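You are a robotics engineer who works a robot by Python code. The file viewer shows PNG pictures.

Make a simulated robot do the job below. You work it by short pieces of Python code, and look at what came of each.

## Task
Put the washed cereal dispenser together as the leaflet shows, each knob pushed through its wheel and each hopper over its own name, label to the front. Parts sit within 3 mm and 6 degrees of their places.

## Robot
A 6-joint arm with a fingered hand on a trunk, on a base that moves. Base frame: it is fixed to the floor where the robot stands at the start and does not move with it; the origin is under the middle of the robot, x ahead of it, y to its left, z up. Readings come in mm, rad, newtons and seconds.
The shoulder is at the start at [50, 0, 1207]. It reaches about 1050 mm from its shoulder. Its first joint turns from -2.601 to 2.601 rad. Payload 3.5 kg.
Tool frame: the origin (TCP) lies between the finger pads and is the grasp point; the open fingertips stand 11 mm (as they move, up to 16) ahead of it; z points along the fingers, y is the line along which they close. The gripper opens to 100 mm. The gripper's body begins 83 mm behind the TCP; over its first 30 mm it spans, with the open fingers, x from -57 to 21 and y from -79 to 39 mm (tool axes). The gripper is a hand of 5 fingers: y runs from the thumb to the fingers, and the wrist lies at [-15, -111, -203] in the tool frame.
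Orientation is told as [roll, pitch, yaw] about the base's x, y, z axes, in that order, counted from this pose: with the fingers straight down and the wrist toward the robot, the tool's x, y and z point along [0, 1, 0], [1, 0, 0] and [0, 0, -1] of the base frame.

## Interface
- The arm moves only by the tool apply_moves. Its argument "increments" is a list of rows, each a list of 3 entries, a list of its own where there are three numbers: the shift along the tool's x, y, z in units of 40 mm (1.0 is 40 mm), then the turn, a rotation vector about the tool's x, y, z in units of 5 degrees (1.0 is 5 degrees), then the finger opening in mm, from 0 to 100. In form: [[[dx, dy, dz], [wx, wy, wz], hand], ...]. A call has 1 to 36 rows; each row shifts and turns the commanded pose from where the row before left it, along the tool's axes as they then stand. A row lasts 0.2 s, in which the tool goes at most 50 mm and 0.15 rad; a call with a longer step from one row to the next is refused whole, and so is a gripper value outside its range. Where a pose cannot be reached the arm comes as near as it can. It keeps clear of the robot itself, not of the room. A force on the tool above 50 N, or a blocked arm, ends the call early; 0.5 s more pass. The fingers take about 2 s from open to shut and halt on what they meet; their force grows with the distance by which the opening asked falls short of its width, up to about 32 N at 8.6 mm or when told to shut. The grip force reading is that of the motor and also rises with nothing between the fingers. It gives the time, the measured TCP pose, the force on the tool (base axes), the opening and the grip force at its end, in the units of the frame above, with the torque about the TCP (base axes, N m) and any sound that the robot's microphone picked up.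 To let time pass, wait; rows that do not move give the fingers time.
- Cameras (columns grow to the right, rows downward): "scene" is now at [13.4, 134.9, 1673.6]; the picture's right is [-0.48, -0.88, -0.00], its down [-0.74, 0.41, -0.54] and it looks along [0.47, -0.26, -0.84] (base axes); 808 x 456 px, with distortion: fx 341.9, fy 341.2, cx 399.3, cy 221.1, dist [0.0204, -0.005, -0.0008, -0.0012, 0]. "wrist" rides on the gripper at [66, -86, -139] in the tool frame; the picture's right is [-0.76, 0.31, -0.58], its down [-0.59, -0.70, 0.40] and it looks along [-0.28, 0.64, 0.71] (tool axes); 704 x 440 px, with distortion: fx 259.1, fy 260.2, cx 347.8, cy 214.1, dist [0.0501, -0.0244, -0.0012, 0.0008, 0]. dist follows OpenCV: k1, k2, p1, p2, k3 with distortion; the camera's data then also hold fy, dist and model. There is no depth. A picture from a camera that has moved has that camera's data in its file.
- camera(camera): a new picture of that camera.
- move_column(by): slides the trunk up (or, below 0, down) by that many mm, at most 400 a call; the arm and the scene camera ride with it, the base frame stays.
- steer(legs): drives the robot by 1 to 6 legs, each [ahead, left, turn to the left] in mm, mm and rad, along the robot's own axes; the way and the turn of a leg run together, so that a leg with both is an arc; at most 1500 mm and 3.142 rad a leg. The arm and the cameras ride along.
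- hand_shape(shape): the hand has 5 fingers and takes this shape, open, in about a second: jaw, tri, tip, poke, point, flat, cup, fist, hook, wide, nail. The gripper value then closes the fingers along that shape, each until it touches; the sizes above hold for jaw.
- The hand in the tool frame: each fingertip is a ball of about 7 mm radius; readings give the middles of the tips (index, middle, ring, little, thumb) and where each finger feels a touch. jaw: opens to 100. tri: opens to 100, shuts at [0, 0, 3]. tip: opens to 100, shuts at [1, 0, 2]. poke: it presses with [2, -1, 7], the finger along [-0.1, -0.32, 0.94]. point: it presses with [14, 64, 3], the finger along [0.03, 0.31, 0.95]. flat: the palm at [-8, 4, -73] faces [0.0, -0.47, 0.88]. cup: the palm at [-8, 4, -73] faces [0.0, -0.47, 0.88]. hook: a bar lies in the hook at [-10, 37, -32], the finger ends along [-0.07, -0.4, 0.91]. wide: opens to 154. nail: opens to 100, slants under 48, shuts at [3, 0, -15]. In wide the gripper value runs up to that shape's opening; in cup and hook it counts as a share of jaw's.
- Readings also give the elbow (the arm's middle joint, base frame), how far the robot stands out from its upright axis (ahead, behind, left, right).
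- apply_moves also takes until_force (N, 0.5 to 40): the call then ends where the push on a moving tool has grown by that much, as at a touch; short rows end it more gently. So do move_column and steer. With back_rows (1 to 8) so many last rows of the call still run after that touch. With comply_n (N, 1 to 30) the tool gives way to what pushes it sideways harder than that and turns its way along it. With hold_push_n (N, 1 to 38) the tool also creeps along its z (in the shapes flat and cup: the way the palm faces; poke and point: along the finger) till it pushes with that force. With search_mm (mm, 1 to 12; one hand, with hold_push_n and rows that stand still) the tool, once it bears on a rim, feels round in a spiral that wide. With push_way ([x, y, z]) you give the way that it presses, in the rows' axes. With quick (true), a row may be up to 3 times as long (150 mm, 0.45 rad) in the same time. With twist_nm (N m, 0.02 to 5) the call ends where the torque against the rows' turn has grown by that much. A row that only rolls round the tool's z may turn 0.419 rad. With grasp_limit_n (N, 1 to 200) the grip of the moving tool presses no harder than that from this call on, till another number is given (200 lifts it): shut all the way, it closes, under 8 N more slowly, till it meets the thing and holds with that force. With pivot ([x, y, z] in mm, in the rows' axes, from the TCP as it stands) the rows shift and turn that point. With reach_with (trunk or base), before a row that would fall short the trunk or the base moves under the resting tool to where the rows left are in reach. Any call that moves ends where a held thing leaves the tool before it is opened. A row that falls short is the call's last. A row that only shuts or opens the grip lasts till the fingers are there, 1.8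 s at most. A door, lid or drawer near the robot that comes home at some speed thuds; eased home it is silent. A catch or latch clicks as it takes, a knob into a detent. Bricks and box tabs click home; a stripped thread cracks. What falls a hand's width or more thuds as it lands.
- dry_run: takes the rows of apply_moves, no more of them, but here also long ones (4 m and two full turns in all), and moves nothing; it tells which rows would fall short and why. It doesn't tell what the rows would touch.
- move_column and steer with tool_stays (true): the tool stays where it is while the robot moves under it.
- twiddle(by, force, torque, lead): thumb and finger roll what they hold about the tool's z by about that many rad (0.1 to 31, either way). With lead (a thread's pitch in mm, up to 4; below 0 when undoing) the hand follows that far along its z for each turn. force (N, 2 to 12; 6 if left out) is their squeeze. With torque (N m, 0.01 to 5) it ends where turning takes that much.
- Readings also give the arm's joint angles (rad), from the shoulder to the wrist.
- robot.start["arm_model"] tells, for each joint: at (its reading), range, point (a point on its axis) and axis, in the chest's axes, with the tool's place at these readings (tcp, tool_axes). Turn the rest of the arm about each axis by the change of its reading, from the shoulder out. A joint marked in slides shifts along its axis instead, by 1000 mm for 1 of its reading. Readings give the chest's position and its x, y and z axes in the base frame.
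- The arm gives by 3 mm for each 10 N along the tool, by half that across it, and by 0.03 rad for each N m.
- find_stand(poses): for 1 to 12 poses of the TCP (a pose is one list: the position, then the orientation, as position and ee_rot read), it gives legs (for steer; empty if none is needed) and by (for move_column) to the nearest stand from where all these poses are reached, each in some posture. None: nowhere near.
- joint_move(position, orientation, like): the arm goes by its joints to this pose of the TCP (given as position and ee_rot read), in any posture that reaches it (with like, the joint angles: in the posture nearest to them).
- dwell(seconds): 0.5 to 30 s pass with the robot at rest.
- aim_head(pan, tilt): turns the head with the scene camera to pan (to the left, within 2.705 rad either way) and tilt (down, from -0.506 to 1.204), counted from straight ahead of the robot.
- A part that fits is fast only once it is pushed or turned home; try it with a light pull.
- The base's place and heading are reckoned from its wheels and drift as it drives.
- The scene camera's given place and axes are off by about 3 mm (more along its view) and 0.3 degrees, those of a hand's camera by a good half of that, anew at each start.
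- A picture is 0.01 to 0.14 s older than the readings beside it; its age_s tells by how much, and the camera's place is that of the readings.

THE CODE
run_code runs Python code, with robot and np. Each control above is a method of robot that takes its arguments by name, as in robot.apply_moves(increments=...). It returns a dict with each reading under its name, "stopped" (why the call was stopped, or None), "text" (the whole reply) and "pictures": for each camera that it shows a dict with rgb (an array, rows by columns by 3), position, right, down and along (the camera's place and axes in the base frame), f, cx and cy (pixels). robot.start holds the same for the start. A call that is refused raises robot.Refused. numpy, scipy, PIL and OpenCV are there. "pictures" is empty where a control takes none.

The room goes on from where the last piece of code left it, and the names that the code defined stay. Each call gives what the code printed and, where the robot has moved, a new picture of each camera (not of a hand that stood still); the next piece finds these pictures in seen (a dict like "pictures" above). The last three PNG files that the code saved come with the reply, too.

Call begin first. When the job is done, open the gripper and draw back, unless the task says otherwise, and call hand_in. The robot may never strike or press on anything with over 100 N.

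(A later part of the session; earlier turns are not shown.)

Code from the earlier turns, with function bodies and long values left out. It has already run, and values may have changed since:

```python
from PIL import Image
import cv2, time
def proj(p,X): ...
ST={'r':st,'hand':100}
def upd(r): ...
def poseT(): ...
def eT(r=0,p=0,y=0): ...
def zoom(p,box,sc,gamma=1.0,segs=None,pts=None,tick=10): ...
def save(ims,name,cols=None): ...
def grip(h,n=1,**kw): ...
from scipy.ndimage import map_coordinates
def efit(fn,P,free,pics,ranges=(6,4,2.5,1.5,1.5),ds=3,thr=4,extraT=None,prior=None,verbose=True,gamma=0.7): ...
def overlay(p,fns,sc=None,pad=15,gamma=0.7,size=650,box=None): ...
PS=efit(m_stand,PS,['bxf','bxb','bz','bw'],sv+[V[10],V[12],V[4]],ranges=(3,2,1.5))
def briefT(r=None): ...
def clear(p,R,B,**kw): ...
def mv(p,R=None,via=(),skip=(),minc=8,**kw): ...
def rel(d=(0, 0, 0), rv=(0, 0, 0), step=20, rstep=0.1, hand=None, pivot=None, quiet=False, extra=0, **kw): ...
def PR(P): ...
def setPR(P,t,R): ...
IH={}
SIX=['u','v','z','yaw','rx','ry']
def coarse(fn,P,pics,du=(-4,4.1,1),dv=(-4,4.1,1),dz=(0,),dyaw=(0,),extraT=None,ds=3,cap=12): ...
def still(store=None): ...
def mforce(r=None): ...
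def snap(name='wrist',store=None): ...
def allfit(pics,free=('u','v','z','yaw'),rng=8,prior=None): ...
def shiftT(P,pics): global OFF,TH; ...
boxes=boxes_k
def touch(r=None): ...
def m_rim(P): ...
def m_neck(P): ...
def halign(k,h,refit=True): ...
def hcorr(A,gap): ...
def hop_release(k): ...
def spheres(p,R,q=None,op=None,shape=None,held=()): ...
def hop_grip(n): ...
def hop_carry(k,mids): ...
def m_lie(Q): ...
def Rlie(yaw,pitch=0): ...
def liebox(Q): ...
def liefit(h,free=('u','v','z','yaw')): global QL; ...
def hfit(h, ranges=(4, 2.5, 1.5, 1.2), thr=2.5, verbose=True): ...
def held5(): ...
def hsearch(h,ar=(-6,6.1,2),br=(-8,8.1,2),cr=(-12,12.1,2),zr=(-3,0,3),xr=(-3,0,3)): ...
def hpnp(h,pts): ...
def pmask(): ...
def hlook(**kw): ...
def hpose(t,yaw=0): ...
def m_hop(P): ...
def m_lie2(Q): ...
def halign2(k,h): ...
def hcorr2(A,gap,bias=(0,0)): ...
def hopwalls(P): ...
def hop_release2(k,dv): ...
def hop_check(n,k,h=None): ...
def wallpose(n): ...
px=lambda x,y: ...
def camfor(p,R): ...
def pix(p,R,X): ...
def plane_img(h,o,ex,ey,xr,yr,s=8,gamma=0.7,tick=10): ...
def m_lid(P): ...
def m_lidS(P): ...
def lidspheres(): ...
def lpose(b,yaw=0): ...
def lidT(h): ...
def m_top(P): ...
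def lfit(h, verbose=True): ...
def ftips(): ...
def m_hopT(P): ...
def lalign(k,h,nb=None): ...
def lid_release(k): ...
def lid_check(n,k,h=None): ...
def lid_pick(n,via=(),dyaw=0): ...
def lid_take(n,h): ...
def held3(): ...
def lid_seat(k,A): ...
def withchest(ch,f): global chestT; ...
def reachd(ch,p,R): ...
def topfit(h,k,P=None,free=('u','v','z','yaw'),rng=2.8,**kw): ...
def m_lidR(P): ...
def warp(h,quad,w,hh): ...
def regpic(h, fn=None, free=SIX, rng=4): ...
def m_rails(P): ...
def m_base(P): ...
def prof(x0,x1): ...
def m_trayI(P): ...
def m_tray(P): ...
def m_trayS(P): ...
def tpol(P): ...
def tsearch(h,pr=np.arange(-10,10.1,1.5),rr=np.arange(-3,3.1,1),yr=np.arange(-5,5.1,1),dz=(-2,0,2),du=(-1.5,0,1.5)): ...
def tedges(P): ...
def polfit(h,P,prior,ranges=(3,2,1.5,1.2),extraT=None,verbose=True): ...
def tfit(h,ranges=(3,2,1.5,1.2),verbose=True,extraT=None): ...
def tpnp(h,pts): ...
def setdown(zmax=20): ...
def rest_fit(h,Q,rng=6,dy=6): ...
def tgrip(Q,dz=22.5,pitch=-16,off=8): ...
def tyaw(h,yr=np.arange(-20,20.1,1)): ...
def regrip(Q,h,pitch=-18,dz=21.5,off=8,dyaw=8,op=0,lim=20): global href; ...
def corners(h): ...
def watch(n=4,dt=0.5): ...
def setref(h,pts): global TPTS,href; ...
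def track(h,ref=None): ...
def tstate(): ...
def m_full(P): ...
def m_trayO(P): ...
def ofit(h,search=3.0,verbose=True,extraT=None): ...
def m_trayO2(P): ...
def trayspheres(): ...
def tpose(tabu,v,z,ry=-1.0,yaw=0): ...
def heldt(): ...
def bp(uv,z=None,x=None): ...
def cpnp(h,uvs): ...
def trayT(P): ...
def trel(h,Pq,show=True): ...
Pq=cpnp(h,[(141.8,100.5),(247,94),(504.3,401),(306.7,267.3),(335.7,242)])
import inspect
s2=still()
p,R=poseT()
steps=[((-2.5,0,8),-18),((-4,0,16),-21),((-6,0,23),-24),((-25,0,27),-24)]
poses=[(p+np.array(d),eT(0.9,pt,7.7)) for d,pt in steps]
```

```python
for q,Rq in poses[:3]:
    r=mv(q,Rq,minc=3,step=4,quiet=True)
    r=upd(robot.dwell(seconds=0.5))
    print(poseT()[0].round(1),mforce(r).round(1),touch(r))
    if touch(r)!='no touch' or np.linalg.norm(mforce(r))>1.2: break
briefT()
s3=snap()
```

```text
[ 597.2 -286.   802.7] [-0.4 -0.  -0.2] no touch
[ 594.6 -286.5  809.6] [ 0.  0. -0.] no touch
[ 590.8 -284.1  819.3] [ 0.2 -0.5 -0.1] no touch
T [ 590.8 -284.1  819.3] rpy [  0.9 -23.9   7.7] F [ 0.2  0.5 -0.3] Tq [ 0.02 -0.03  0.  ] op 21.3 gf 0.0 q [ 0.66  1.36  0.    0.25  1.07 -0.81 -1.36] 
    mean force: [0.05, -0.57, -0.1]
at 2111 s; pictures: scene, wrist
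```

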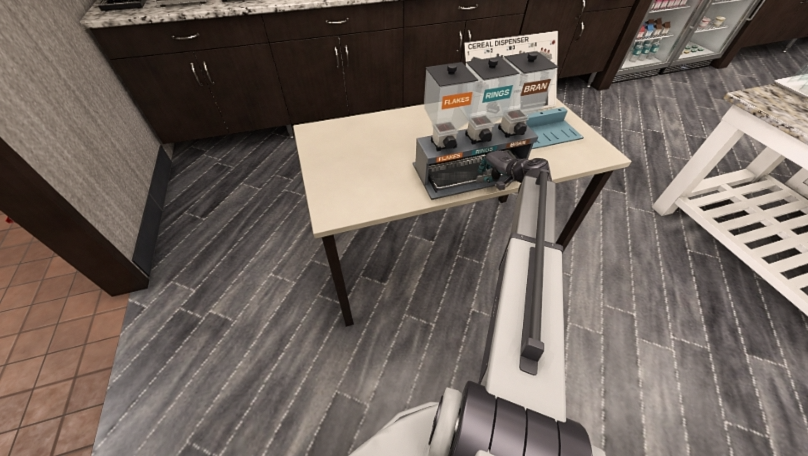

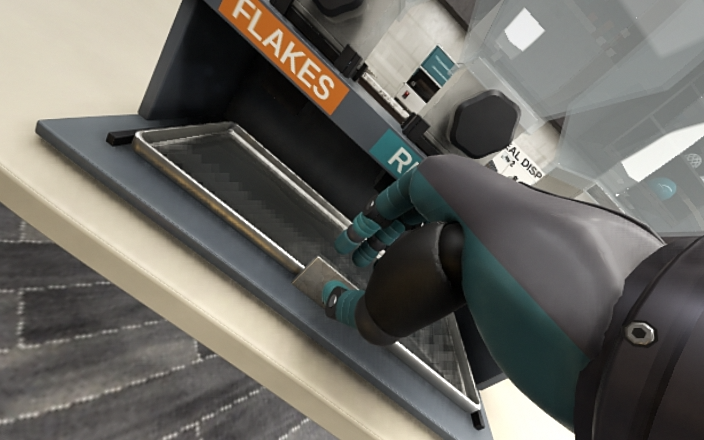

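```python
IH.clear()
r=mv(np.array([570,-286,826.]),eT(0.9,-24,7.7),minc=3,step=6)
r=mv(np.array([535,-286,835.]),eT(0.9,-24,7.7),minc=3,step=10)
s4=still()
h=s4['wrist'] if isinstance(s4,dict) and 'wrist' in s4 else s4
print(type(s4), s4.keys() if isinstance(s4,dict) else None)
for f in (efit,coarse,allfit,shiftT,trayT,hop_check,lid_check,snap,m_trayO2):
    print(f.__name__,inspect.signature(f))
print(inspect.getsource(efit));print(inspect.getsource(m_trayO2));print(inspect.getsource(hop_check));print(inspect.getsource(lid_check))
```

```text
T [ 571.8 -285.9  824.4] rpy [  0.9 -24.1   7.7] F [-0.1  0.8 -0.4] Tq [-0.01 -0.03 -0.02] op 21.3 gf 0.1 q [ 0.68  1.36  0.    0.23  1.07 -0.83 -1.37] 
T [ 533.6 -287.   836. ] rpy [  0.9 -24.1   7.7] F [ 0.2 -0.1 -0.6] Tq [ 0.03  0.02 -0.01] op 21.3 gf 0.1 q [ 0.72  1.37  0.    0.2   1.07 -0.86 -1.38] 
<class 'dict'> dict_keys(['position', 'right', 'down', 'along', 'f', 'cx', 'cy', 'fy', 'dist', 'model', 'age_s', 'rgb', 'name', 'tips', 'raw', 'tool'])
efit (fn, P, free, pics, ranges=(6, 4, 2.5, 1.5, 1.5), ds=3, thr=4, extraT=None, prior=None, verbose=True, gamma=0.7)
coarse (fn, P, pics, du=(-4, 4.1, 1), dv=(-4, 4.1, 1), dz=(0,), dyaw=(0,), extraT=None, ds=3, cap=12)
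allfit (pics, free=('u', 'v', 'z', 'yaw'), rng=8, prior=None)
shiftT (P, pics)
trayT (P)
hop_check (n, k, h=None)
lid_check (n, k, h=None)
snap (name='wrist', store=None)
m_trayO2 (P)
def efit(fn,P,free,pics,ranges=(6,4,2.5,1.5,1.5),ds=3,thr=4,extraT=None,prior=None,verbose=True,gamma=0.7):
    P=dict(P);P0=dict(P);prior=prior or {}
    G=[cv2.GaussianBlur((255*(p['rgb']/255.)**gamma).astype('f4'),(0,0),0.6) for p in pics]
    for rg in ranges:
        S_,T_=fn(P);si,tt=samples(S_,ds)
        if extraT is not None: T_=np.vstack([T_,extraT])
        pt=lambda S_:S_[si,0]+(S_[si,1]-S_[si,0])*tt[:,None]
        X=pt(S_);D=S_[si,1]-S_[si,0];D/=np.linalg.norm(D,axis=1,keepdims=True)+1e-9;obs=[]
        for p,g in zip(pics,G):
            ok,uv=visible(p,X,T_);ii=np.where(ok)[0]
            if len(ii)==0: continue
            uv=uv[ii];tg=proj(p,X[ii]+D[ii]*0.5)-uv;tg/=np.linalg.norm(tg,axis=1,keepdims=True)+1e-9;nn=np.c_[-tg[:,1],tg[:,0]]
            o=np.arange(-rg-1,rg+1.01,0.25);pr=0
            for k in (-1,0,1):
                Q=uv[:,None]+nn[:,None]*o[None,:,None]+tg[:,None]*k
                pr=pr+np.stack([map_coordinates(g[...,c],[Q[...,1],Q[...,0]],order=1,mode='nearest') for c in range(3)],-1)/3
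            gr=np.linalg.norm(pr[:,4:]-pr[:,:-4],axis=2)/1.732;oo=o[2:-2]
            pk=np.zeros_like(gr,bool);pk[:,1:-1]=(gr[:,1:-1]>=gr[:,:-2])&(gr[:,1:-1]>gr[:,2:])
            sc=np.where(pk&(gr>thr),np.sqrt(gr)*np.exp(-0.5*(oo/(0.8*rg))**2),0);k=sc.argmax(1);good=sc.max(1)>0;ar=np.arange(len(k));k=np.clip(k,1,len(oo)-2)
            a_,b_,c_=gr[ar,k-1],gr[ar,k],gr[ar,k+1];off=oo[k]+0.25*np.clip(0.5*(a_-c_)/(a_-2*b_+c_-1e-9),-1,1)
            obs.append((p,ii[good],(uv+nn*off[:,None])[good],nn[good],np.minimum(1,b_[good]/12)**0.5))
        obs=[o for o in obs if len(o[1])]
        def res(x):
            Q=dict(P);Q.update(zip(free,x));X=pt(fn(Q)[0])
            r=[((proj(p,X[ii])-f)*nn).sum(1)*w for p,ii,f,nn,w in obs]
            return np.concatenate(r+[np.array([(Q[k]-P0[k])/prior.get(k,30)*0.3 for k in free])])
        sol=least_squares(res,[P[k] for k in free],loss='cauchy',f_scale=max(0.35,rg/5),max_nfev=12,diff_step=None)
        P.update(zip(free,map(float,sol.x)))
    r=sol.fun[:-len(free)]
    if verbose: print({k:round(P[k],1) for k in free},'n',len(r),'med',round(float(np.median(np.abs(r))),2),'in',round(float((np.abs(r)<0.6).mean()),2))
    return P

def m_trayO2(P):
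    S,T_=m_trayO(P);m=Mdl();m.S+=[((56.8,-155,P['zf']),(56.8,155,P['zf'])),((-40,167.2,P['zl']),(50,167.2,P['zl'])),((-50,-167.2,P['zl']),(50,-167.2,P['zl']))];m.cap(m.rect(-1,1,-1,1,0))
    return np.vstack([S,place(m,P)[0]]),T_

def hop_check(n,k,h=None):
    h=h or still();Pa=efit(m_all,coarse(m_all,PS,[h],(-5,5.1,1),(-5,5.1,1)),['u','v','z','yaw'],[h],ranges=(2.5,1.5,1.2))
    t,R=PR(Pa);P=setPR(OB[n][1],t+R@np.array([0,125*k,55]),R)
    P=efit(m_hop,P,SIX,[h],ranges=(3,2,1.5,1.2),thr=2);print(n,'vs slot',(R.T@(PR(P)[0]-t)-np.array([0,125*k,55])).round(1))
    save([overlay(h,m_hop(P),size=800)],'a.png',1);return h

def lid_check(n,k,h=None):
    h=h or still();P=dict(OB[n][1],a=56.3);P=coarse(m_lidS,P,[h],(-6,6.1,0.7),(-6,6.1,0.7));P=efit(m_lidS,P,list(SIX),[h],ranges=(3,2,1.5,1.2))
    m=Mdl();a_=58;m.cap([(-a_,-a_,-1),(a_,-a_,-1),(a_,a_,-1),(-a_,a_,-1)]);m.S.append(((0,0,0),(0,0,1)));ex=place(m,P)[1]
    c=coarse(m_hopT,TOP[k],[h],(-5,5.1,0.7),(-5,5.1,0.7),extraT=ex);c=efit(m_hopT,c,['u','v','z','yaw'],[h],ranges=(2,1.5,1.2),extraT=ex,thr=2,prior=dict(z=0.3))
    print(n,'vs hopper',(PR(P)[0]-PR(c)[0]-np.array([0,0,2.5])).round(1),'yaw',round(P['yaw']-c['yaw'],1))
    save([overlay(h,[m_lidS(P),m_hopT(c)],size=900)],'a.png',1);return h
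at 2114 s; pictures: scene, wrist
```

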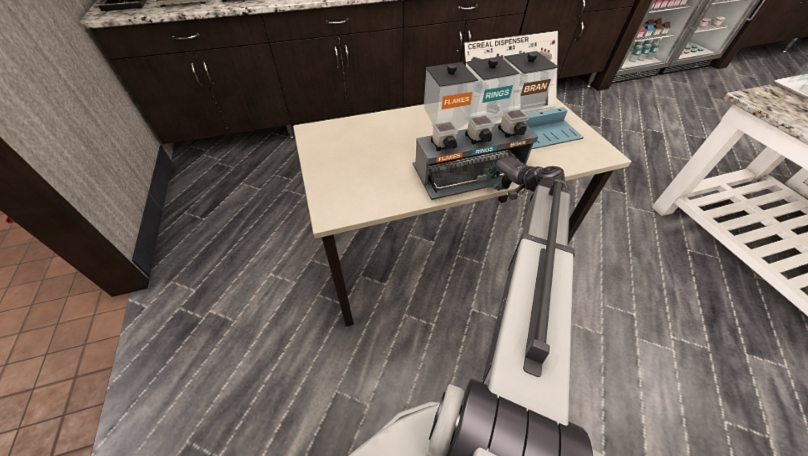

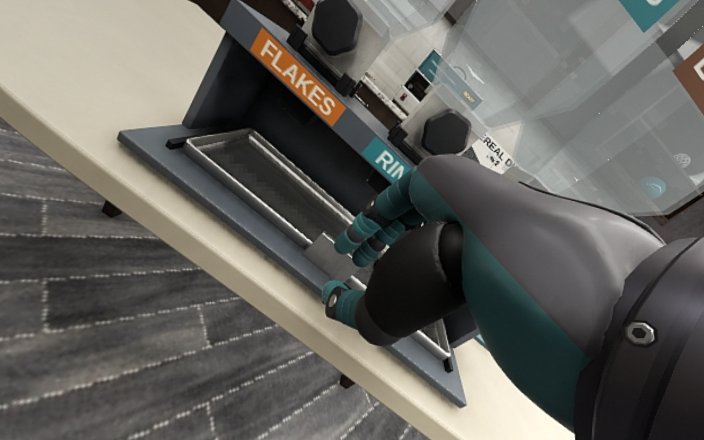

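```python
ims=[]
for h in (s2,s3,s4):
    P_=dict(Pq,u=661.5,v=-293.5,z=771.4,yaw=0,rx=0,ry=0)
    Pa=coarse(m_full,PS,[h],(-4,4.1,1),(-4,4.1,1),extraT=trayT(P_));Pa=efit(m_full,Pa,['u','v','z','yaw'],[h],ranges=(2.5,1.5,1.2),gamma=0.5,extraT=trayT(P_))
    t,R=PR(Pa);P_=setPR(P_,t+R@np.array([-24,0,-127.3]),R)
    P_=coarse(m_trayO2,P_,[h],(-4,4.1,0.7),(-3,3.1,0.7))
    Pr=efit(m_trayO2,P_,['u','v','yaw'],[h],ranges=(2.5,1.5,1.2))
    print('rest fit',(R.T@(PR(Pr)[0]-t)).round(1),round(Pr['yaw']-Pa['yaw'],2))
    Pf=efit(m_trayO2,Pr,list(SIX),[h],ranges=(2,1.5,1.2))
    print('free fit',(R.T@(PR(Pf)[0]-t)).round(1),round(Pf['yaw']-Pa['yaw'],2))
    ims.append(overlay(h,[m_trayO2(Pr),m_full(Pa)],size=1400,gamma=0.7))
Image.fromarray(ims[1]).save('a.png');Image.fromarray(ims[2]).save('b.png')
```

```text
{'u': 687.7, 'v': -295.0, 'z': 899.3, 'yaw': -0.1} n 379 med 0.37 in 0.69
{'u': 668.3, 'v': -294.2, 'yaw': -0.1} n 233 med 0.16 in 0.88
rest fit [ -19.4    0.8 -127.3] -0.0
{'u': 668.0, 'v': -294.2, 'z': 772.4, 'yaw': -0.3, 'rx': -0.2, 'ry': -0.1} n 236 med 0.13 in 0.89
free fit [ -19.7    0.8 -126.9] -0.17
{'u': 685.8, 'v': -294.4, 'z': 899.5, 'yaw': -0.3} n 361 med 0.38 in 0.78
{'u': 663.7, 'v': -293.3, 'yaw': -0.4} n 319 med 0.3 in 0.8
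rest fit [ -22.1    1.  -127.3] -0.13
{'u': 663.7, 'v': -293.9, 'z': 773.2, 'yaw': -0.5, 'rx': -0.0, 'ry': -0.8} n 319 med 0.21 in 0.85
free fit [ -22.1    0.4 -126.3] -0.19
{'u': 685.8, 'v': -293.5, 'z': 899.8, 'yaw': -0.2} n 532 med 0.35 in 0.74
{'u': 664.2, 'v': -292.8, 'yaw': -0.2} n 258 med 0.3 in 0.78
rest fit [ -21.6    0.6 -127.3] -0.03
{'u': 664.7, 'v': -292.7, 'z': 772.4, 'yaw': -0.2, 'rx': -0.0, 'ry': -0.4} n 258 med 0.3 in 0.79
free fit [ -21.1    0.7 -127.4] -0.06
at 2114 s; pictures: a.png, b.png
```

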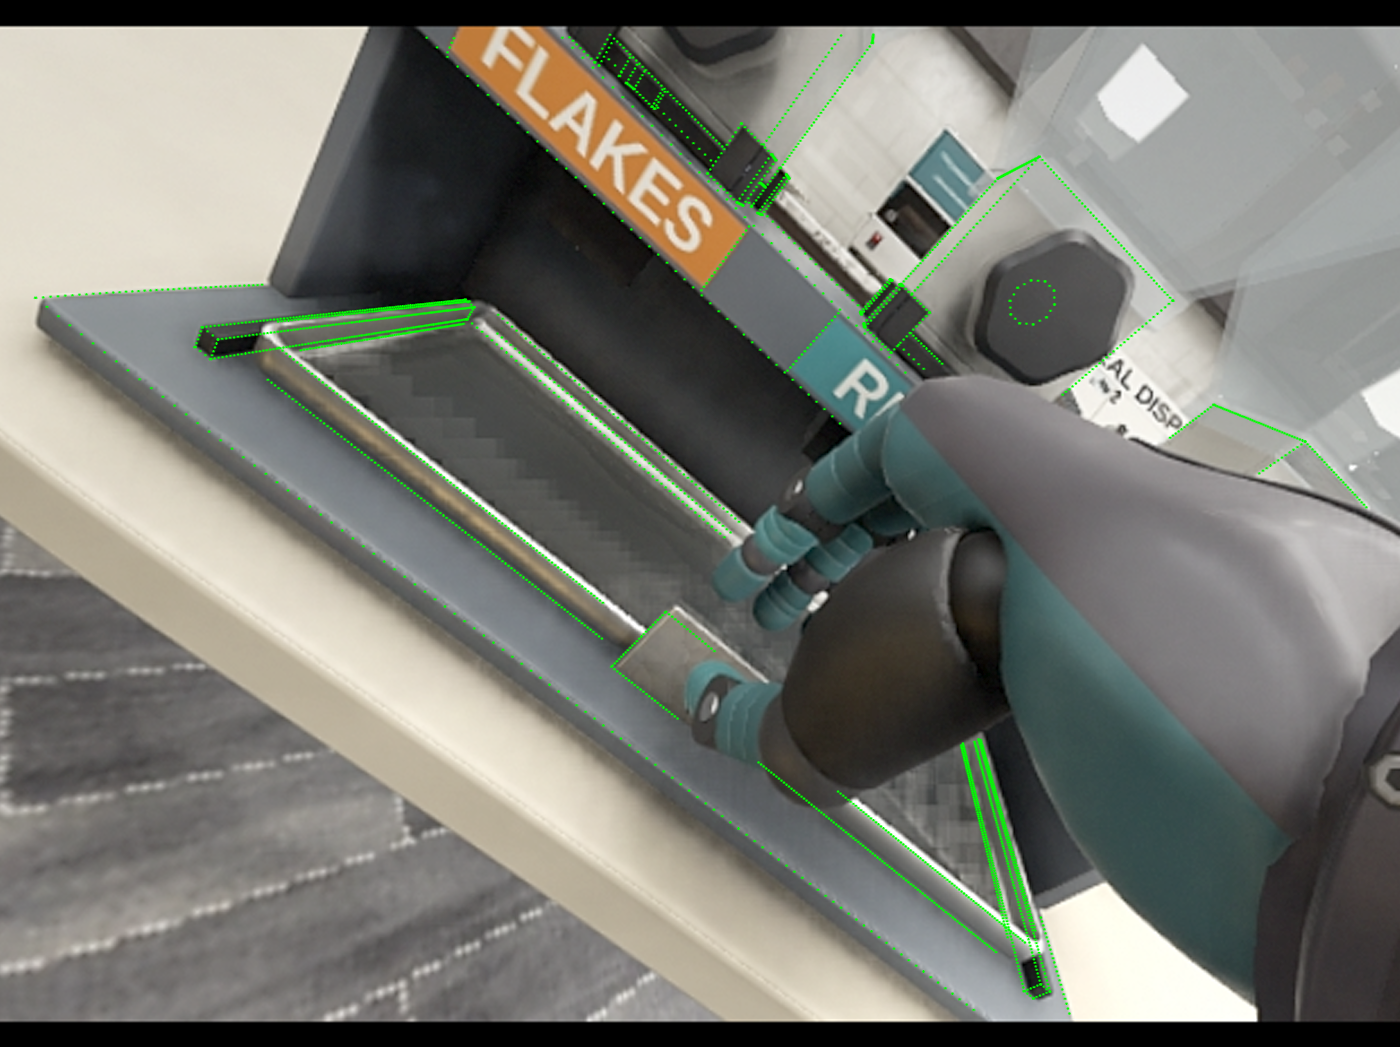

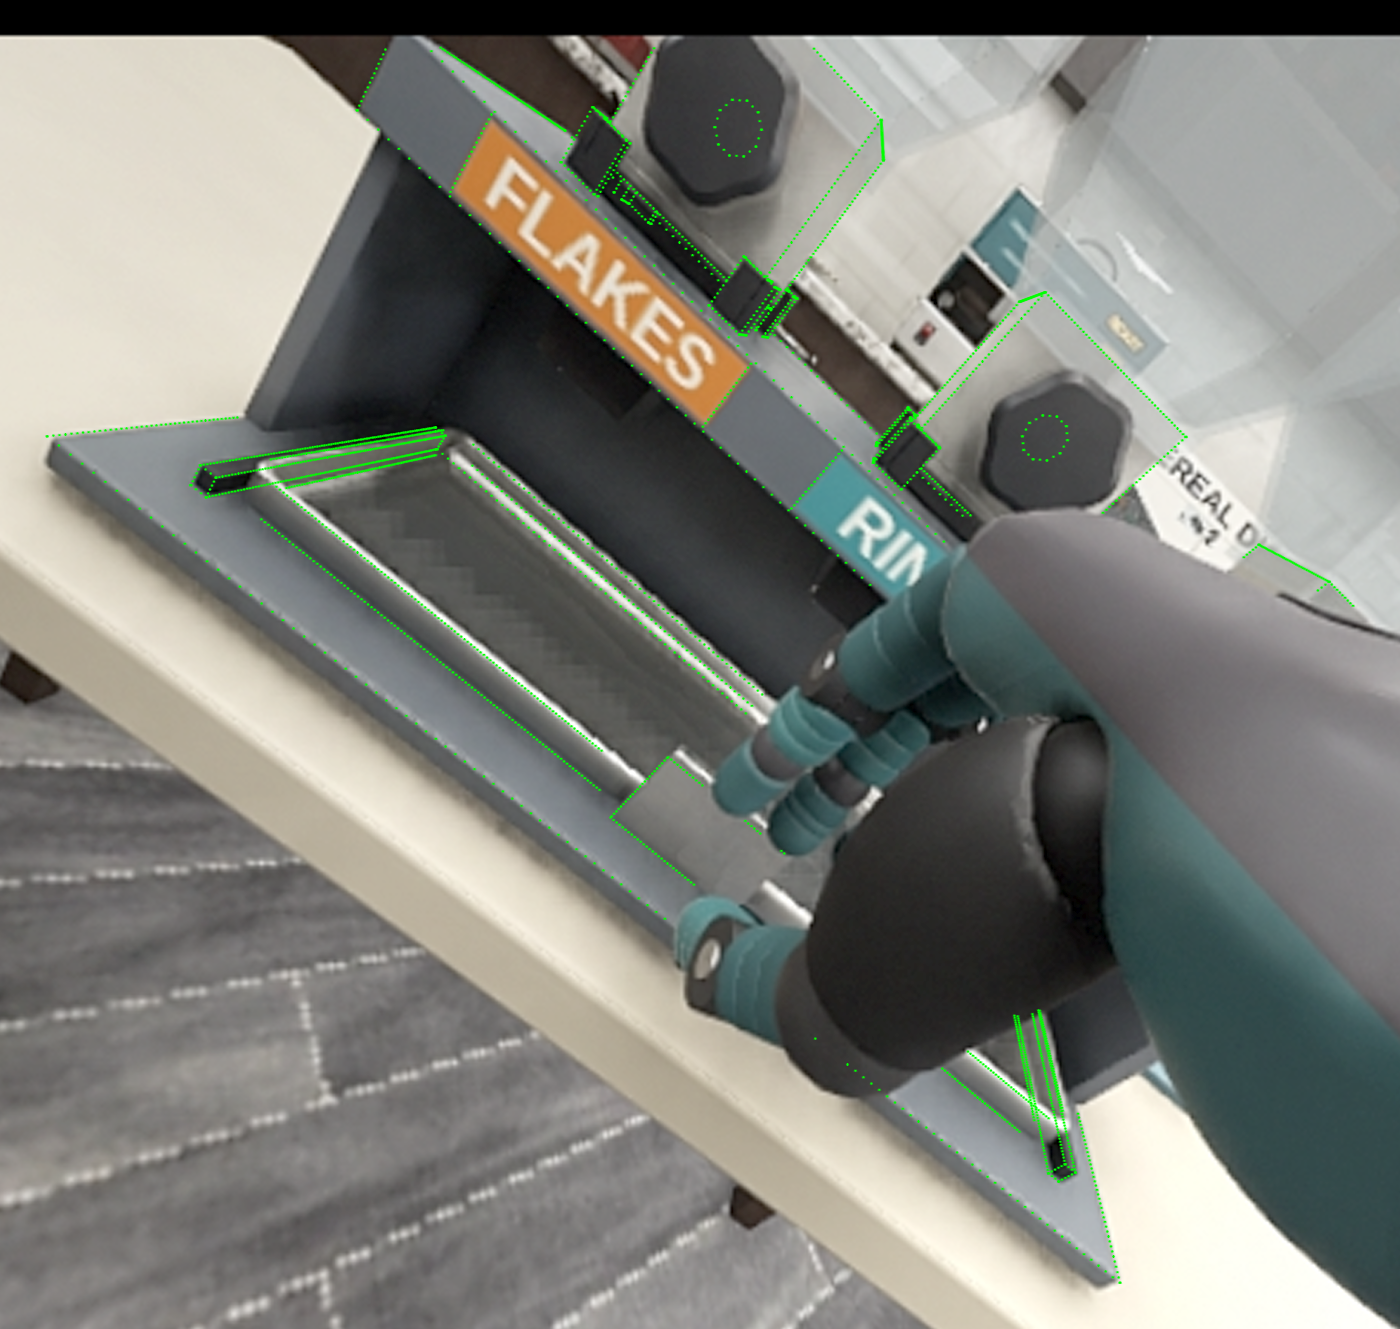

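```python
grip(28,3)
Rq=eT(0.5,-17,3)
for q in ([560,-287,828],[588,-287,821],[594,-287,812],[594.5,-287,803],[594.5,-287,795]):
    print(q,clear(np.array(q,float),Rq,boxes(),op=28))
print(ftips())
tp=np.array(eval(ftips().split(':')[1]))
print((np.array([594.5,-287,795])+tp@Rq.T).round(1))
print((np.array([588,-287,821])+tp@Rq.T).round(1))
```

```text
[560, -287, 828] (39.0, 'standtop', [-28.0, 35.0, -40.0])
[588, -287, 821] (11.7, 'standtop', [-28.0, 35.0, -40.0])
[594, -287, 812] (10.5, 'standtop', [-28.0, 33.0, -56.0])
[594.5, -287, 803] (11.8, 'standtop', [-28.0, 33.0, -56.0])
[594.5, -287, 795] (8.0, 'standbase', [0.0, -22.0, 3.0])
fingertips: [[6.0, 21.7, 3.7], [-11.1, 21.3, 3.5], [-27.9, 21.3, -0.3], [-43.8, 23.6, -10.6], [-0.2, -21.8, 2.9]]
[[ 616.  -279.8  797.9]
 [ 616.5 -296.9  797.8]
 [ 616.3 -313.8  801.3]
 [ 616.4 -329.8  811.7]
 [ 574.5 -288.2  785.9]]
[[ 609.5 -279.8  823.9]
 [ 610.  -296.9  823.8]
 [ 609.8 -313.8  827.3]
 [ 609.9 -329.8  837.7]
 [ 568.  -288.2  811.9]]
at 2115 s; pictures: scene, wrist
```

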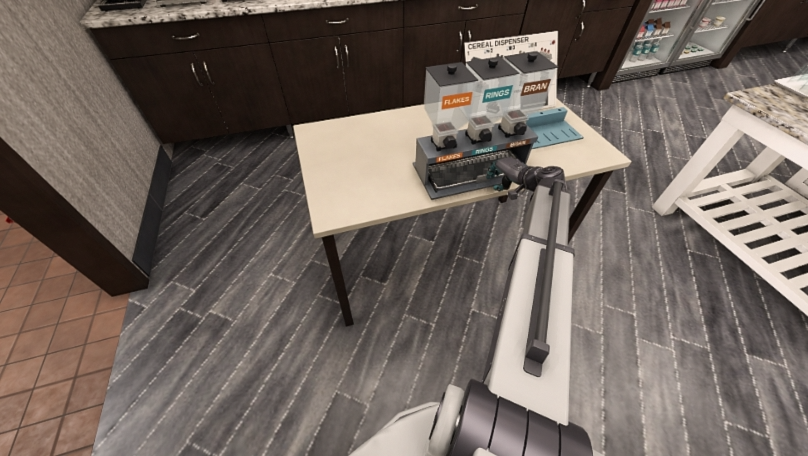

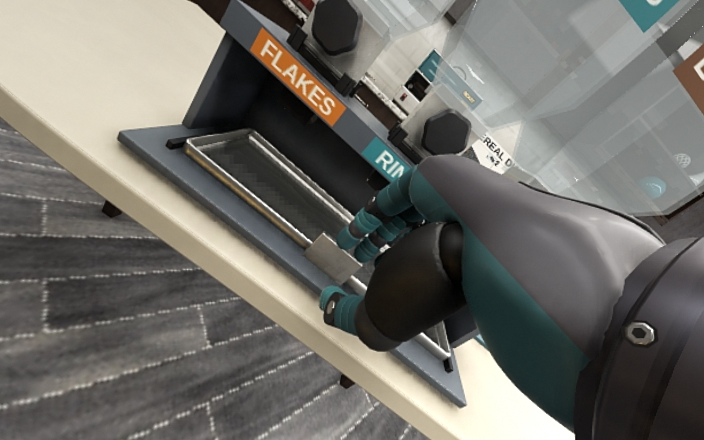

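```python
for q in ([560,-287,828],[588,-287,821],[595,-287,813],[595.5,-287,803],[595.5,-287,794.5]):
    r=mv(np.array(q,float),Rq,minc=4,step=8,quiet=True)
    r=upd(robot.dwell(seconds=0.5))
    print(poseT()[0].round(1),mforce(r).round(1),touch(r))
    if touch(r)!='no touch' or np.linalg.norm(mforce(r))>1.2: break
briefT()
n0=snap()
def trayfit(h,P0_,verbose=False):
    Pr=efit(m_trayO2,P0_,['u','v','yaw'],[h],ranges=(2.5,1.5,1.2),verbose=verbose)
    Pa=efit(m_full,dict(PS,u=685.8,v=-294,z=899.5),['u','v','z','yaw'],[h],ranges=(2.5,1.5,1.2),gamma=0.5,extraT=trayT(Pr),verbose=verbose)
    t,R=PR(Pa);print('tray',np.round([Pr['u'],Pr['v'],Pr['yaw']],2),'stand',np.round([Pa['u'],Pa['v'],Pa['z'],Pa['yaw']],2),'rel',(R.T@(PR(Pr)[0]-t)).round(2))
    return Pr,Pa
Pt0=dict(Pq,u=664,v=-293.3,z=772.2,yaw=-0.3,rx=0,ry=0)
Pr,Pa=trayfit(n0,Pt0,True)
Image.fromarray(overlay(n0,[m_trayO2(Pr),m_full(Pa)],size=1400,gamma=0.7)).save('a.png')
```

```text
[ 559.2 -289.   827.9] [-0.  -0.3 -0.1] no touch
[ 587.9 -286.   820.5] [ 0.1 -0.1  0.2] no touch
[ 594.8 -287.7  812.5] [0.2 0.4 0. ] no touch
[ 595.5 -285.8  803.5] [-0.  -0.1  0.4] no touch
[ 595.3 -287.8  796.5] [-0.4  0.3 -0. ] no touch
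T [ 595.3 -287.8  796.5] rpy [  0.2 -17.4   3.3] F [ 0.7 -0.5 -0.2] Tq [-0.    0.01 -0.03] op 28.5 gf 0.0 q [ 0.63  1.36  0.    0.25  0.87 -0.75 -1.16] 
    mean force: [-0.32, 0.42, -0.01]
{'u': 664.6, 'v': -294.2, 'yaw': -0.2} n 238 med 0.18 in 0.85
{'u': 685.4, 'v': -293.9, 'z': 898.0, 'yaw': -0.3} n 386 med 0.37 in 0.72
tray [ 664.58 -294.24   -0.24] stand [ 685.41 -293.89  898.05   -0.3 ] rel [ -20.83   -0.45 -125.85]
at 2123 s; pictures: scene, wrist, a.png
```

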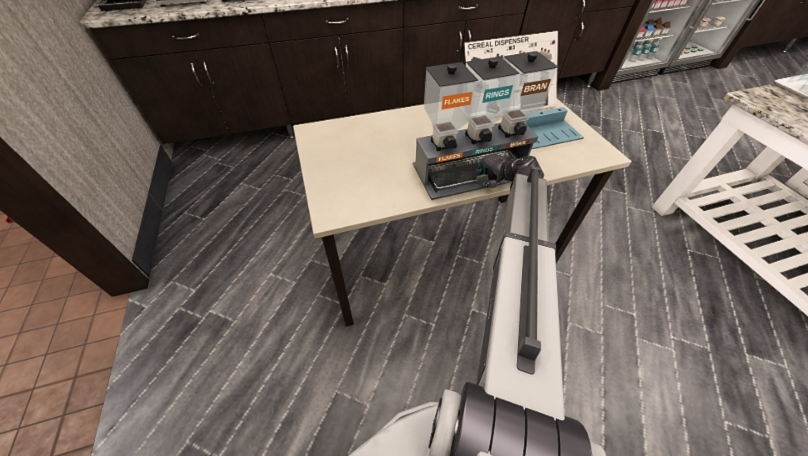

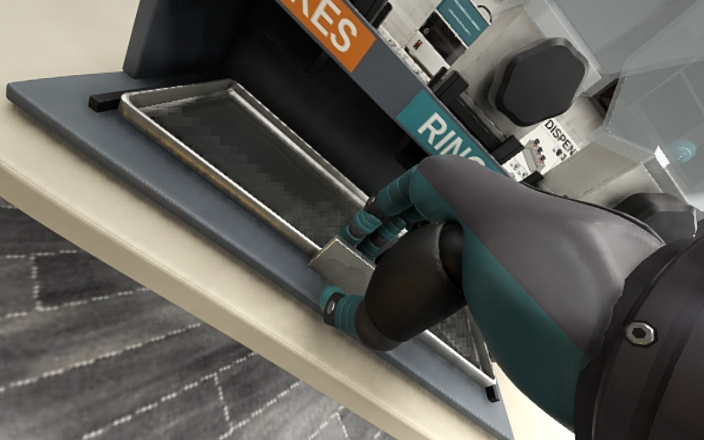

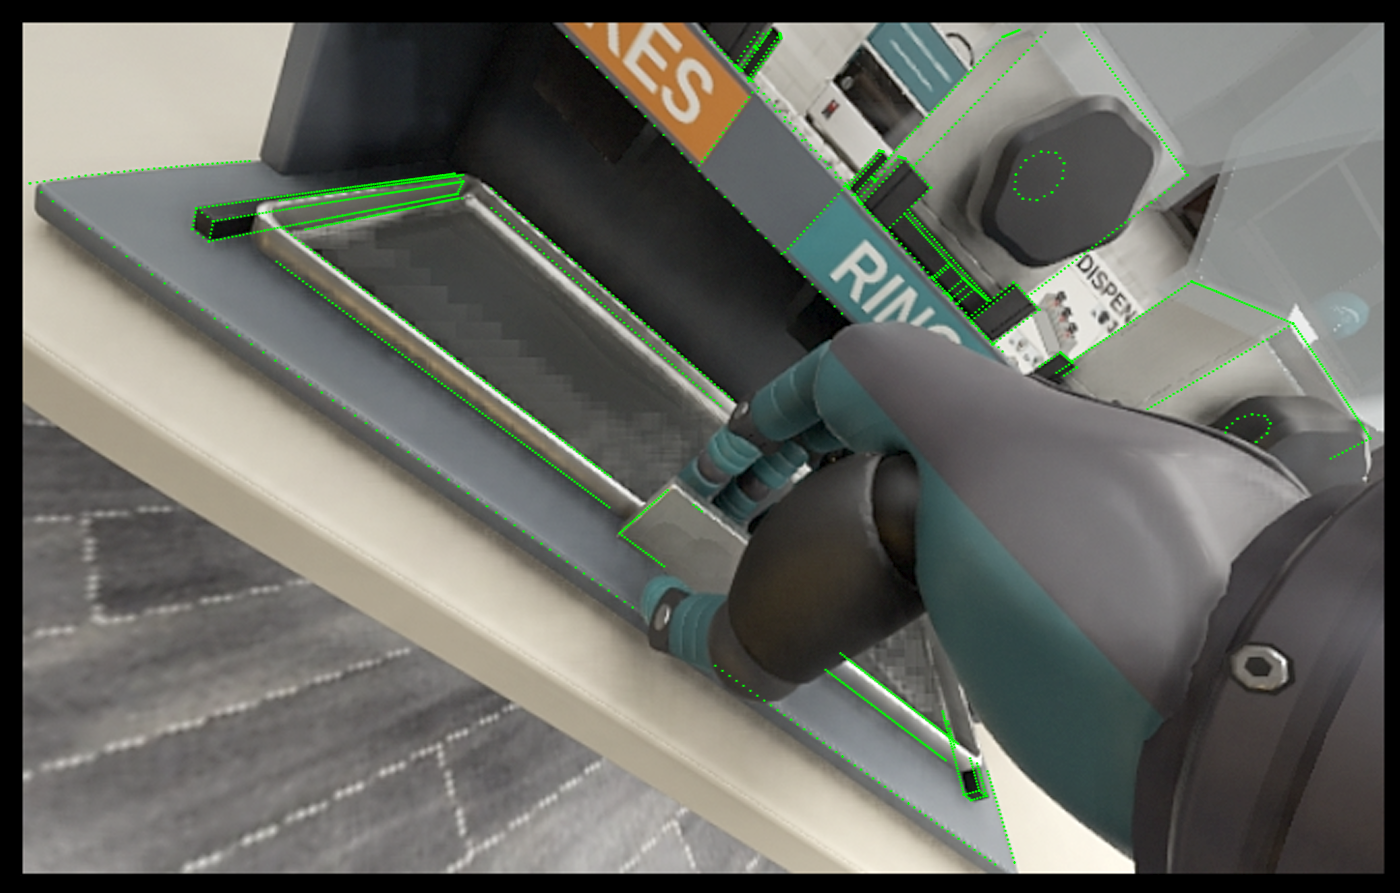

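```python
u0=Pr['u'];Pcur=dict(Pr);log=[]
for i in range(16):
    r=rel((-0.7,0,-0.1 if i<10 else 0),quiet=True,extra=4)
    F=mforce(r);tc=touch(r)
    h=snap()
    print(i,poseT()[0].round(1),F.round(1),tc)
    Pcur,Pa=trayfit(h,Pcur);log.append(h)
    if Pcur['u']<u0-1.5 or np.linalg.norm(F)>4: break
```

```text
0 [ 595.3 -287.8  796.5] [-0.1 -0.1  0.1] no touch
tray [ 664.64 -294.34   -0.22] stand [ 685.46 -293.86  898.05   -0.31] rel [ -20.83   -0.58 -125.85]
1 [ 595.3 -286.5  794.5] [-0.   0.  -0.3] no touch
tray [ 663.84 -293.05   -0.38] stand [ 686.51 -293.66  899.36   -0.11] rel [ -22.67    0.57 -127.16]
2 [ 594.8 -286.8  794.5] [-0.1  0.1 -0. ] no touch
tray [ 663.82 -293.05   -0.36] stand [ 686.2 -293.6  899.4   -0.2] rel [ -22.39    0.48 -127.2 ]
3 [ 594.3 -288.1  794.2] [0.2 0.  0. ] no touch
tray [ 665.13 -294.17   -0.15] stand [ 685.01 -294.14  898.84   -0.26] rel [ -19.88   -0.11 -126.64]
4 [ 592.6 -288.3  794.1] [0.2 0.  0.2] no touch
tray [ 666.05 -292.86    0.12] stand [ 685.45 -293.11  899.28    0.01] rel [ -19.4     0.25 -127.08]
5 [ 592.1 -288.5  794.1] [0.2 0.  0.2] no touch
tray [ 666.03 -292.84    0.11] stand [ 685.49 -293.07  899.3     0.04] rel [ -19.47    0.25 -127.1 ]
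6 [ 591.6 -288.3  793.6] [ 0.2 -0.2 -0.1] no touch
tray [ 665.59 -295.31    0.  ] stand [ 685.95 -293.89  898.76   -0.09] rel [ -20.36   -1.46 -126.56]
7 [ 591.1 -288.5  793.6] [-0.1 -0.3  0.2] no touch
tray [ 665.53 -295.37   -0.  ] stand [ 685.95 -293.88  898.71   -0.12] rel [ -20.42   -1.54 -126.51]
8 [ 590.1 -287.8  793.1] [ 0.3 -0.4  0.2] no touch
tray [ 665.57 -293.96    0.57] stand [ 686.99 -294.06  898.7    -0.13] rel [ -21.42    0.05 -126.5 ]
9 [ 589.9 -288.1  793.4] [ 0.9 -0.   0.7] no touch
tray [ 664.74 -293.91    0.69] stand [ 686.76 -294.2   898.95   -0.08] rel [ -22.02    0.26 -126.75]
10 [ 589.8 -288.1  793.5] [0.1 0.  0.1] no touch
tray [ 664.57 -293.97    0.69] stand [ 686.76 -294.03  898.85   -0.14] rel [ -22.2     0.01 -126.65]
11 [ 589.3 -287.8  794.1] [0.5 0.1 0.8] touch: [[7.4, 17.5, -9.9], -, -, -, -]
tray [ 663.74 -294.14    0.57] stand [ 686.19 -294.53  898.95   -0.32] rel [ -22.45    0.26 -126.75]
12 [ 585.8 -288.5  793.1] [ 0.4 -0.2  0.3] touch: [[7.1, 17.7, -8.7], -, -, -, -]
tray [ 663.85 -294.16    0.38] stand [ 687.11 -293.79  898.36   -0.07] rel [ -23.25   -0.39 -126.16]
13 [ 585.8 -288.5  792.6] [0.5 0.3 0.1] touch: [[6.9, 17.3, -10.1], -, -, -, -]
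tray [ 663.9  -294.08    0.39] stand [ 687.27 -293.71  898.28   -0.06] rel [ -23.37   -0.39 -126.08]
14 [ 586.6 -287.   793.7] [1.4 0.1 1.2] touch: [[6.5, 17.1, -10.4], -, -, -, -]
tray [ 661.56 -293.08    0.41] stand [ 686.23 -293.63  899.06   -0.15] rel [ -24.68    0.49 -126.86]
at 2140 s; pictures: scene, wrist
```

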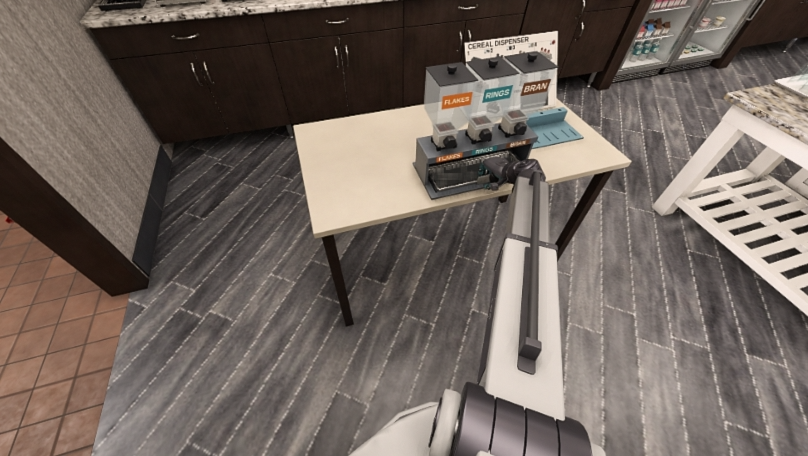

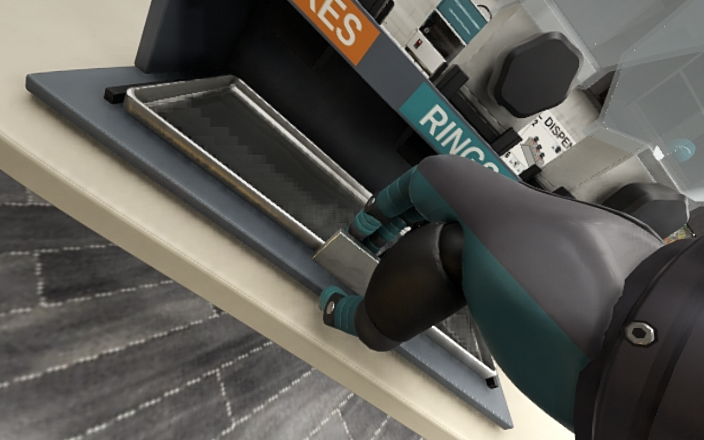

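```python
r=rel((4,0,0),step=1.5,extra=4)
n1=snap()
Pr,Pa=trayfit(n1,Pcur,True)
ims=[]
for h in (n0,n1):
    uvL=proj(h,np.array([[600,-293.5+174,775.]]))[0];uvR=proj(h,np.array([[600,-293.5-174,775.]]))[0]
    ims.append(zoom(h,(uvL[0]-25,uvL[1]-30,uvL[0]+65,uvL[1]+30),8,0.7,tick=0))
    ims.append(zoom(h,(uvR[0]-55,uvR[1]-40,uvR[0]+35,uvR[1]+20),8,0.7,tick=0))
print([i.shape for i in ims])
ims=[cv2.resize(i,(720,480)) for i in ims]
save(ims,'a.png',2)
```

```text
T [ 590.1 -287.3  793.4] rpy [  0.2 -17.4   3.3] F [0.5 0.  0.5] Tq [ 0.01 -0.01  0.03] op 29.4 gf 0.0 q [ 0.64  1.35  0.    0.25  0.88 -0.75 -1.17] 
    mean force: [-0.08, 0.09, -0.15]
{'u': 661.2, 'v': -293.6, 'yaw': 0.4} n 235 med 0.12 in 0.85
{'u': 686.2, 'v': -293.9, 'z': 899.1, 'yaw': -0.0} n 395 med 0.46 in 0.64
tray [ 661.23 -293.57    0.41] stand [ 686.23 -293.93  899.14   -0.03] rel [ -25.01    0.34 -126.94]
[(480, 720, 3), (480, 720, 3), (480, 720, 3), (480, 720, 3)]
at 2142 s; pictures: scene, wrist, a.png
```

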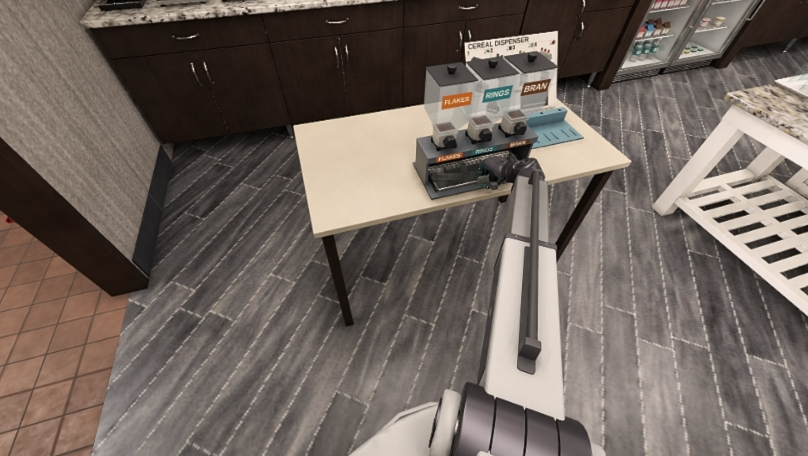

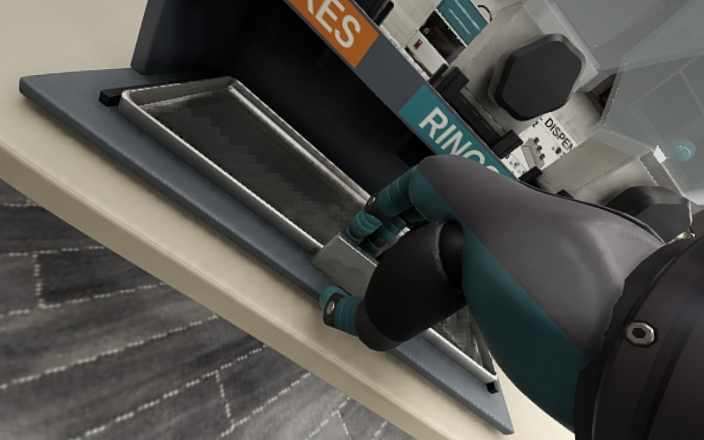

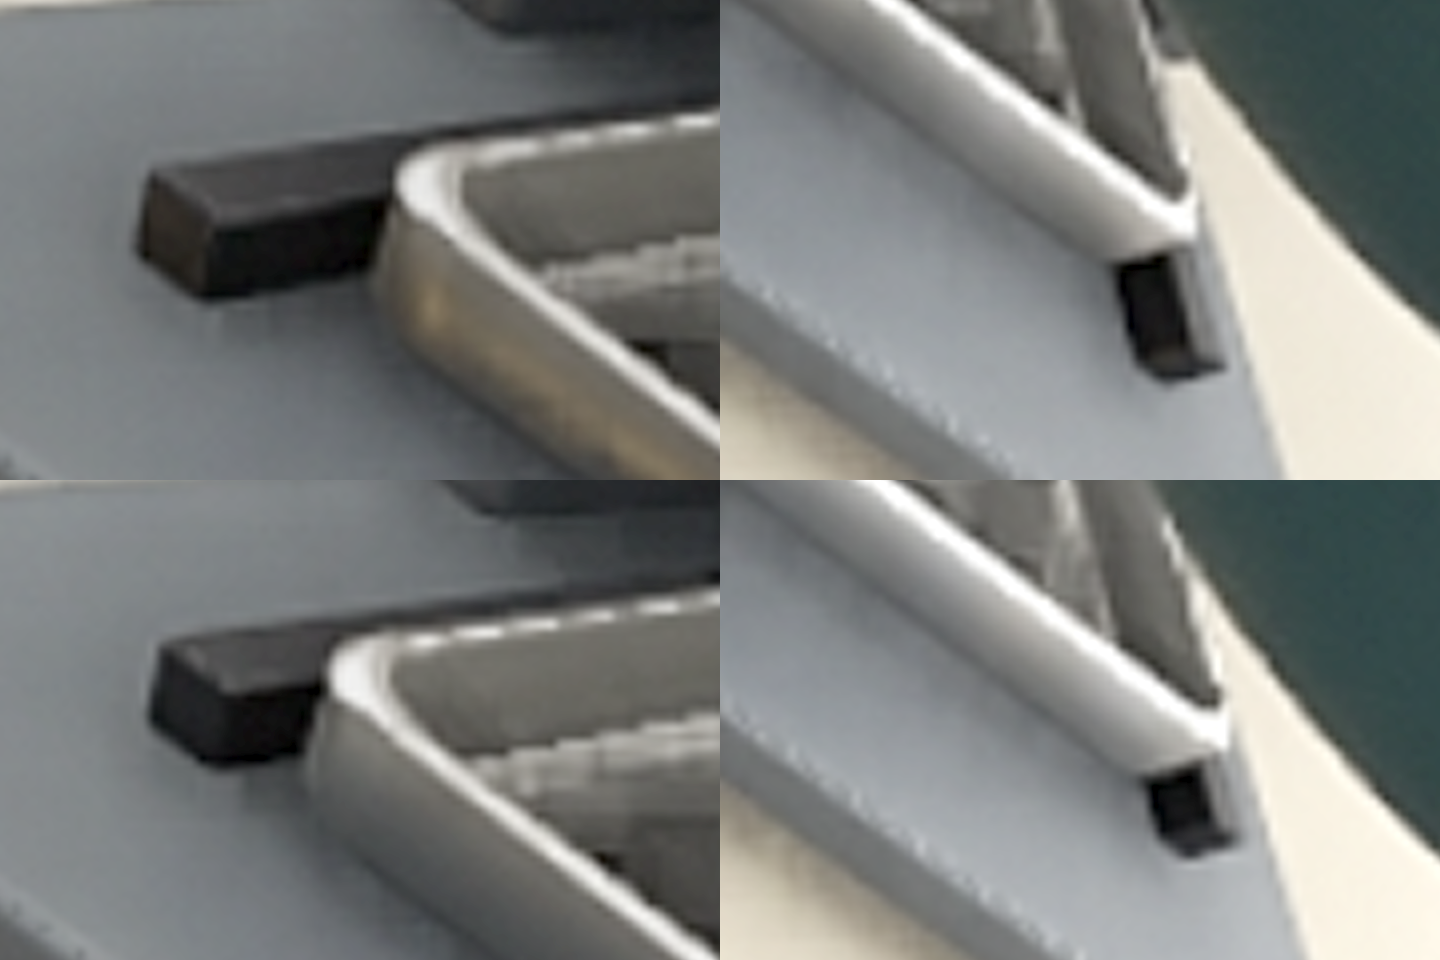

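```python
def gapprof(h,v0,v1,z=771.4):
    us=np.arange(568,625,0.1);vs=np.linspace(v0,v1,40)
    X=np.array([[[u,-293.5+v,z] for u in us] for v in vs]);uv=proj(h,X.reshape(-1,3))
    g=h['rgb'].astype('f4');pr=np.stack([map_coordinates(g[...,c],[uv[:,1],uv[:,0]],order=1) for c in range(3)],-1).reshape(len(vs),len(us),3)
    return us,pr
rows=[]
for h in (s2,s3,s4,n0,log[3],log[7],log[9],log[11],log[12],log[14],n1):
    us,pr=gapprof(h,30,195);rows.append(np.clip(pr,0,255).astype(np.uint8)[::-1].repeat(2,0));rows.append(np.zeros((3,len(us),3),np.uint8))
im=np.vstack(rows);im=cv2.resize(im,None,fx=2,fy=1.3)
Image.fromarray(im).save('a.png')
```

```text
at 2142 s; pictures: a.png
```

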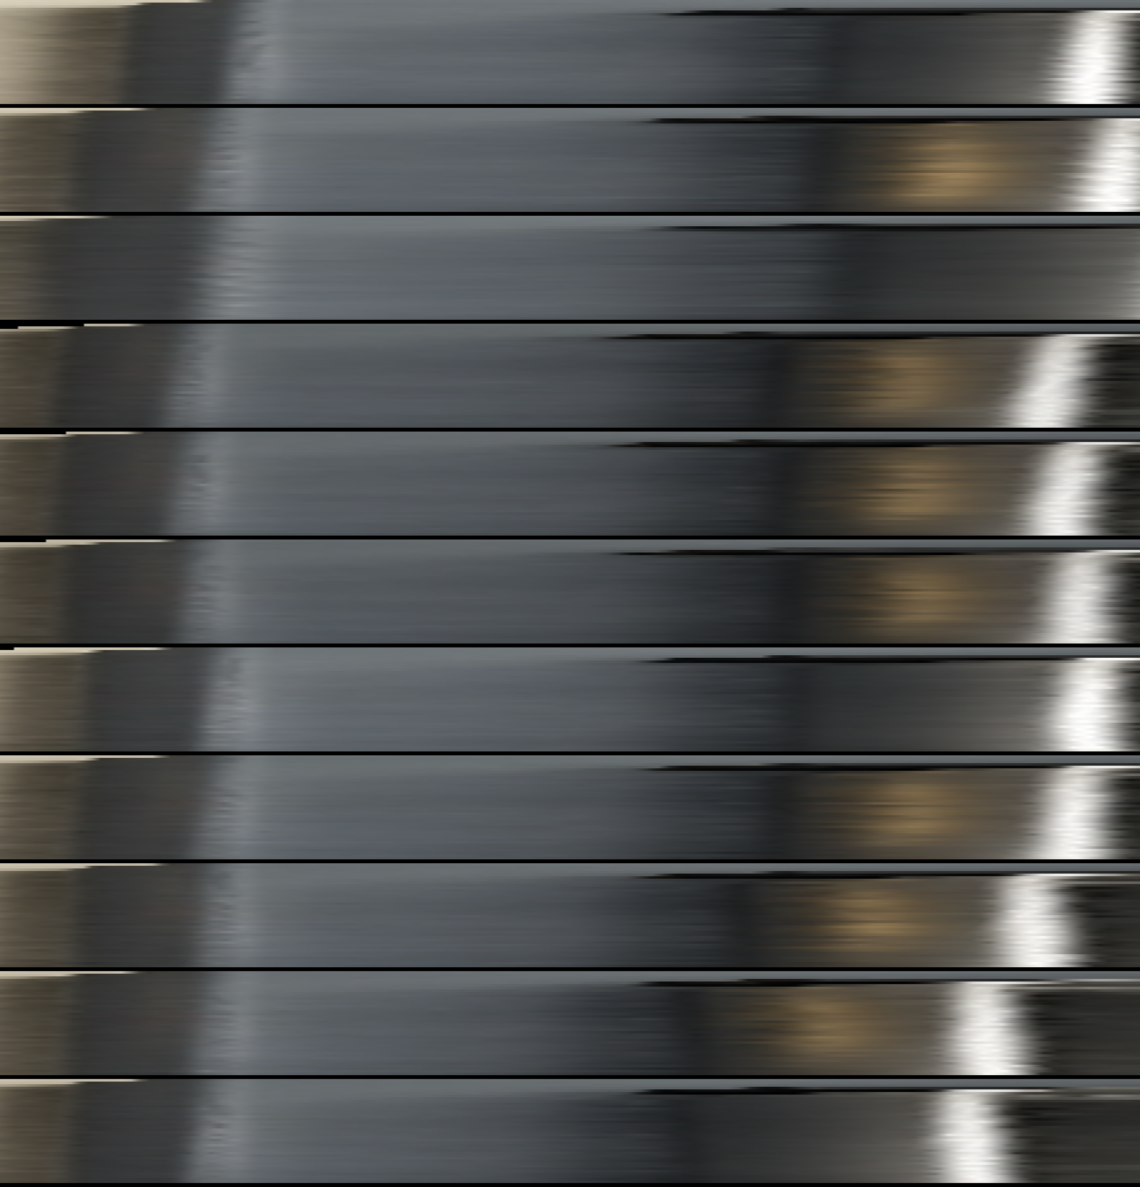

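```python
for q,Rq_ in (([592,-287,803],eT(.5,-17,3)),([592,-287,813],eT(.5,-17,3)),([588,-287,823],eT(.5,-19,3)),([558,-286,826],eT(0,-24,-4))):
    r=mv(np.array(q,float),Rq_,minc=4,step=8,quiet=True)
    r=upd(robot.dwell(seconds=0.5))
    print(poseT()[0].round(1),mforce(r).round(1),touch(r))
    if touch(r)!='no touch' or np.linalg.norm(mforce(r))>1.2: raise SystemExit
grip(6,3);print(ftips())
Rq=eT(0,-24,-4)
tp=np.array(eval(ftips().split(':')[1]))
print((np.array([570,-285.5,794])+tp@Rq.T).round(1))
print(clear(np.array([583,-285.5,794.]),Rq,boxes(),op=6))
n2=still();Pr,Pa=trayfit(n2,Pr,True)
```

```text
[ 591.8 -287.2  801.3] [ 0.1 -0.   0.1] no touch
[ 591.6 -286.1  815.1] [-0.  -0.1 -0.1] no touch
[ 588.2 -288.3  822.9] [-0.1 -0.2  0. ] no touch
[ 559.  -285.3  824.7] [-0.1 -0.3 -0.4] no touch
fingertips: [[6.8, 10.4, 2.7], [-10.6, 10.1, 3.9], [-27.6, 10.8, 0.1], [-41.9, 12.4, -10.5], [-0.2, -11.1, 3.3]]
[[ 581.  -279.5  795.8]
 [ 580.  -296.8  794.5]
 [ 578.  -313.7  798.3]
 [ 574.1 -327.8  808.6]
 [ 561.2 -285.1  786.5]]
(9.2, 'standbase', [-0.0, -10.0, 3.0])
{'u': 662.0, 'v': -293.8, 'yaw': 0.4} n 221 med 0.19 in 0.84
{'u': 686.5, 'v': -293.8, 'z': 898.9, 'yaw': -0.2} n 395 med 0.32 in 0.79
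tray [ 661.97 -293.8     0.38] stand [ 686.46 -293.79  898.93   -0.23] rel [ -24.48   -0.11 -126.73]
at 2150 s; pictures: scene, wrist
```

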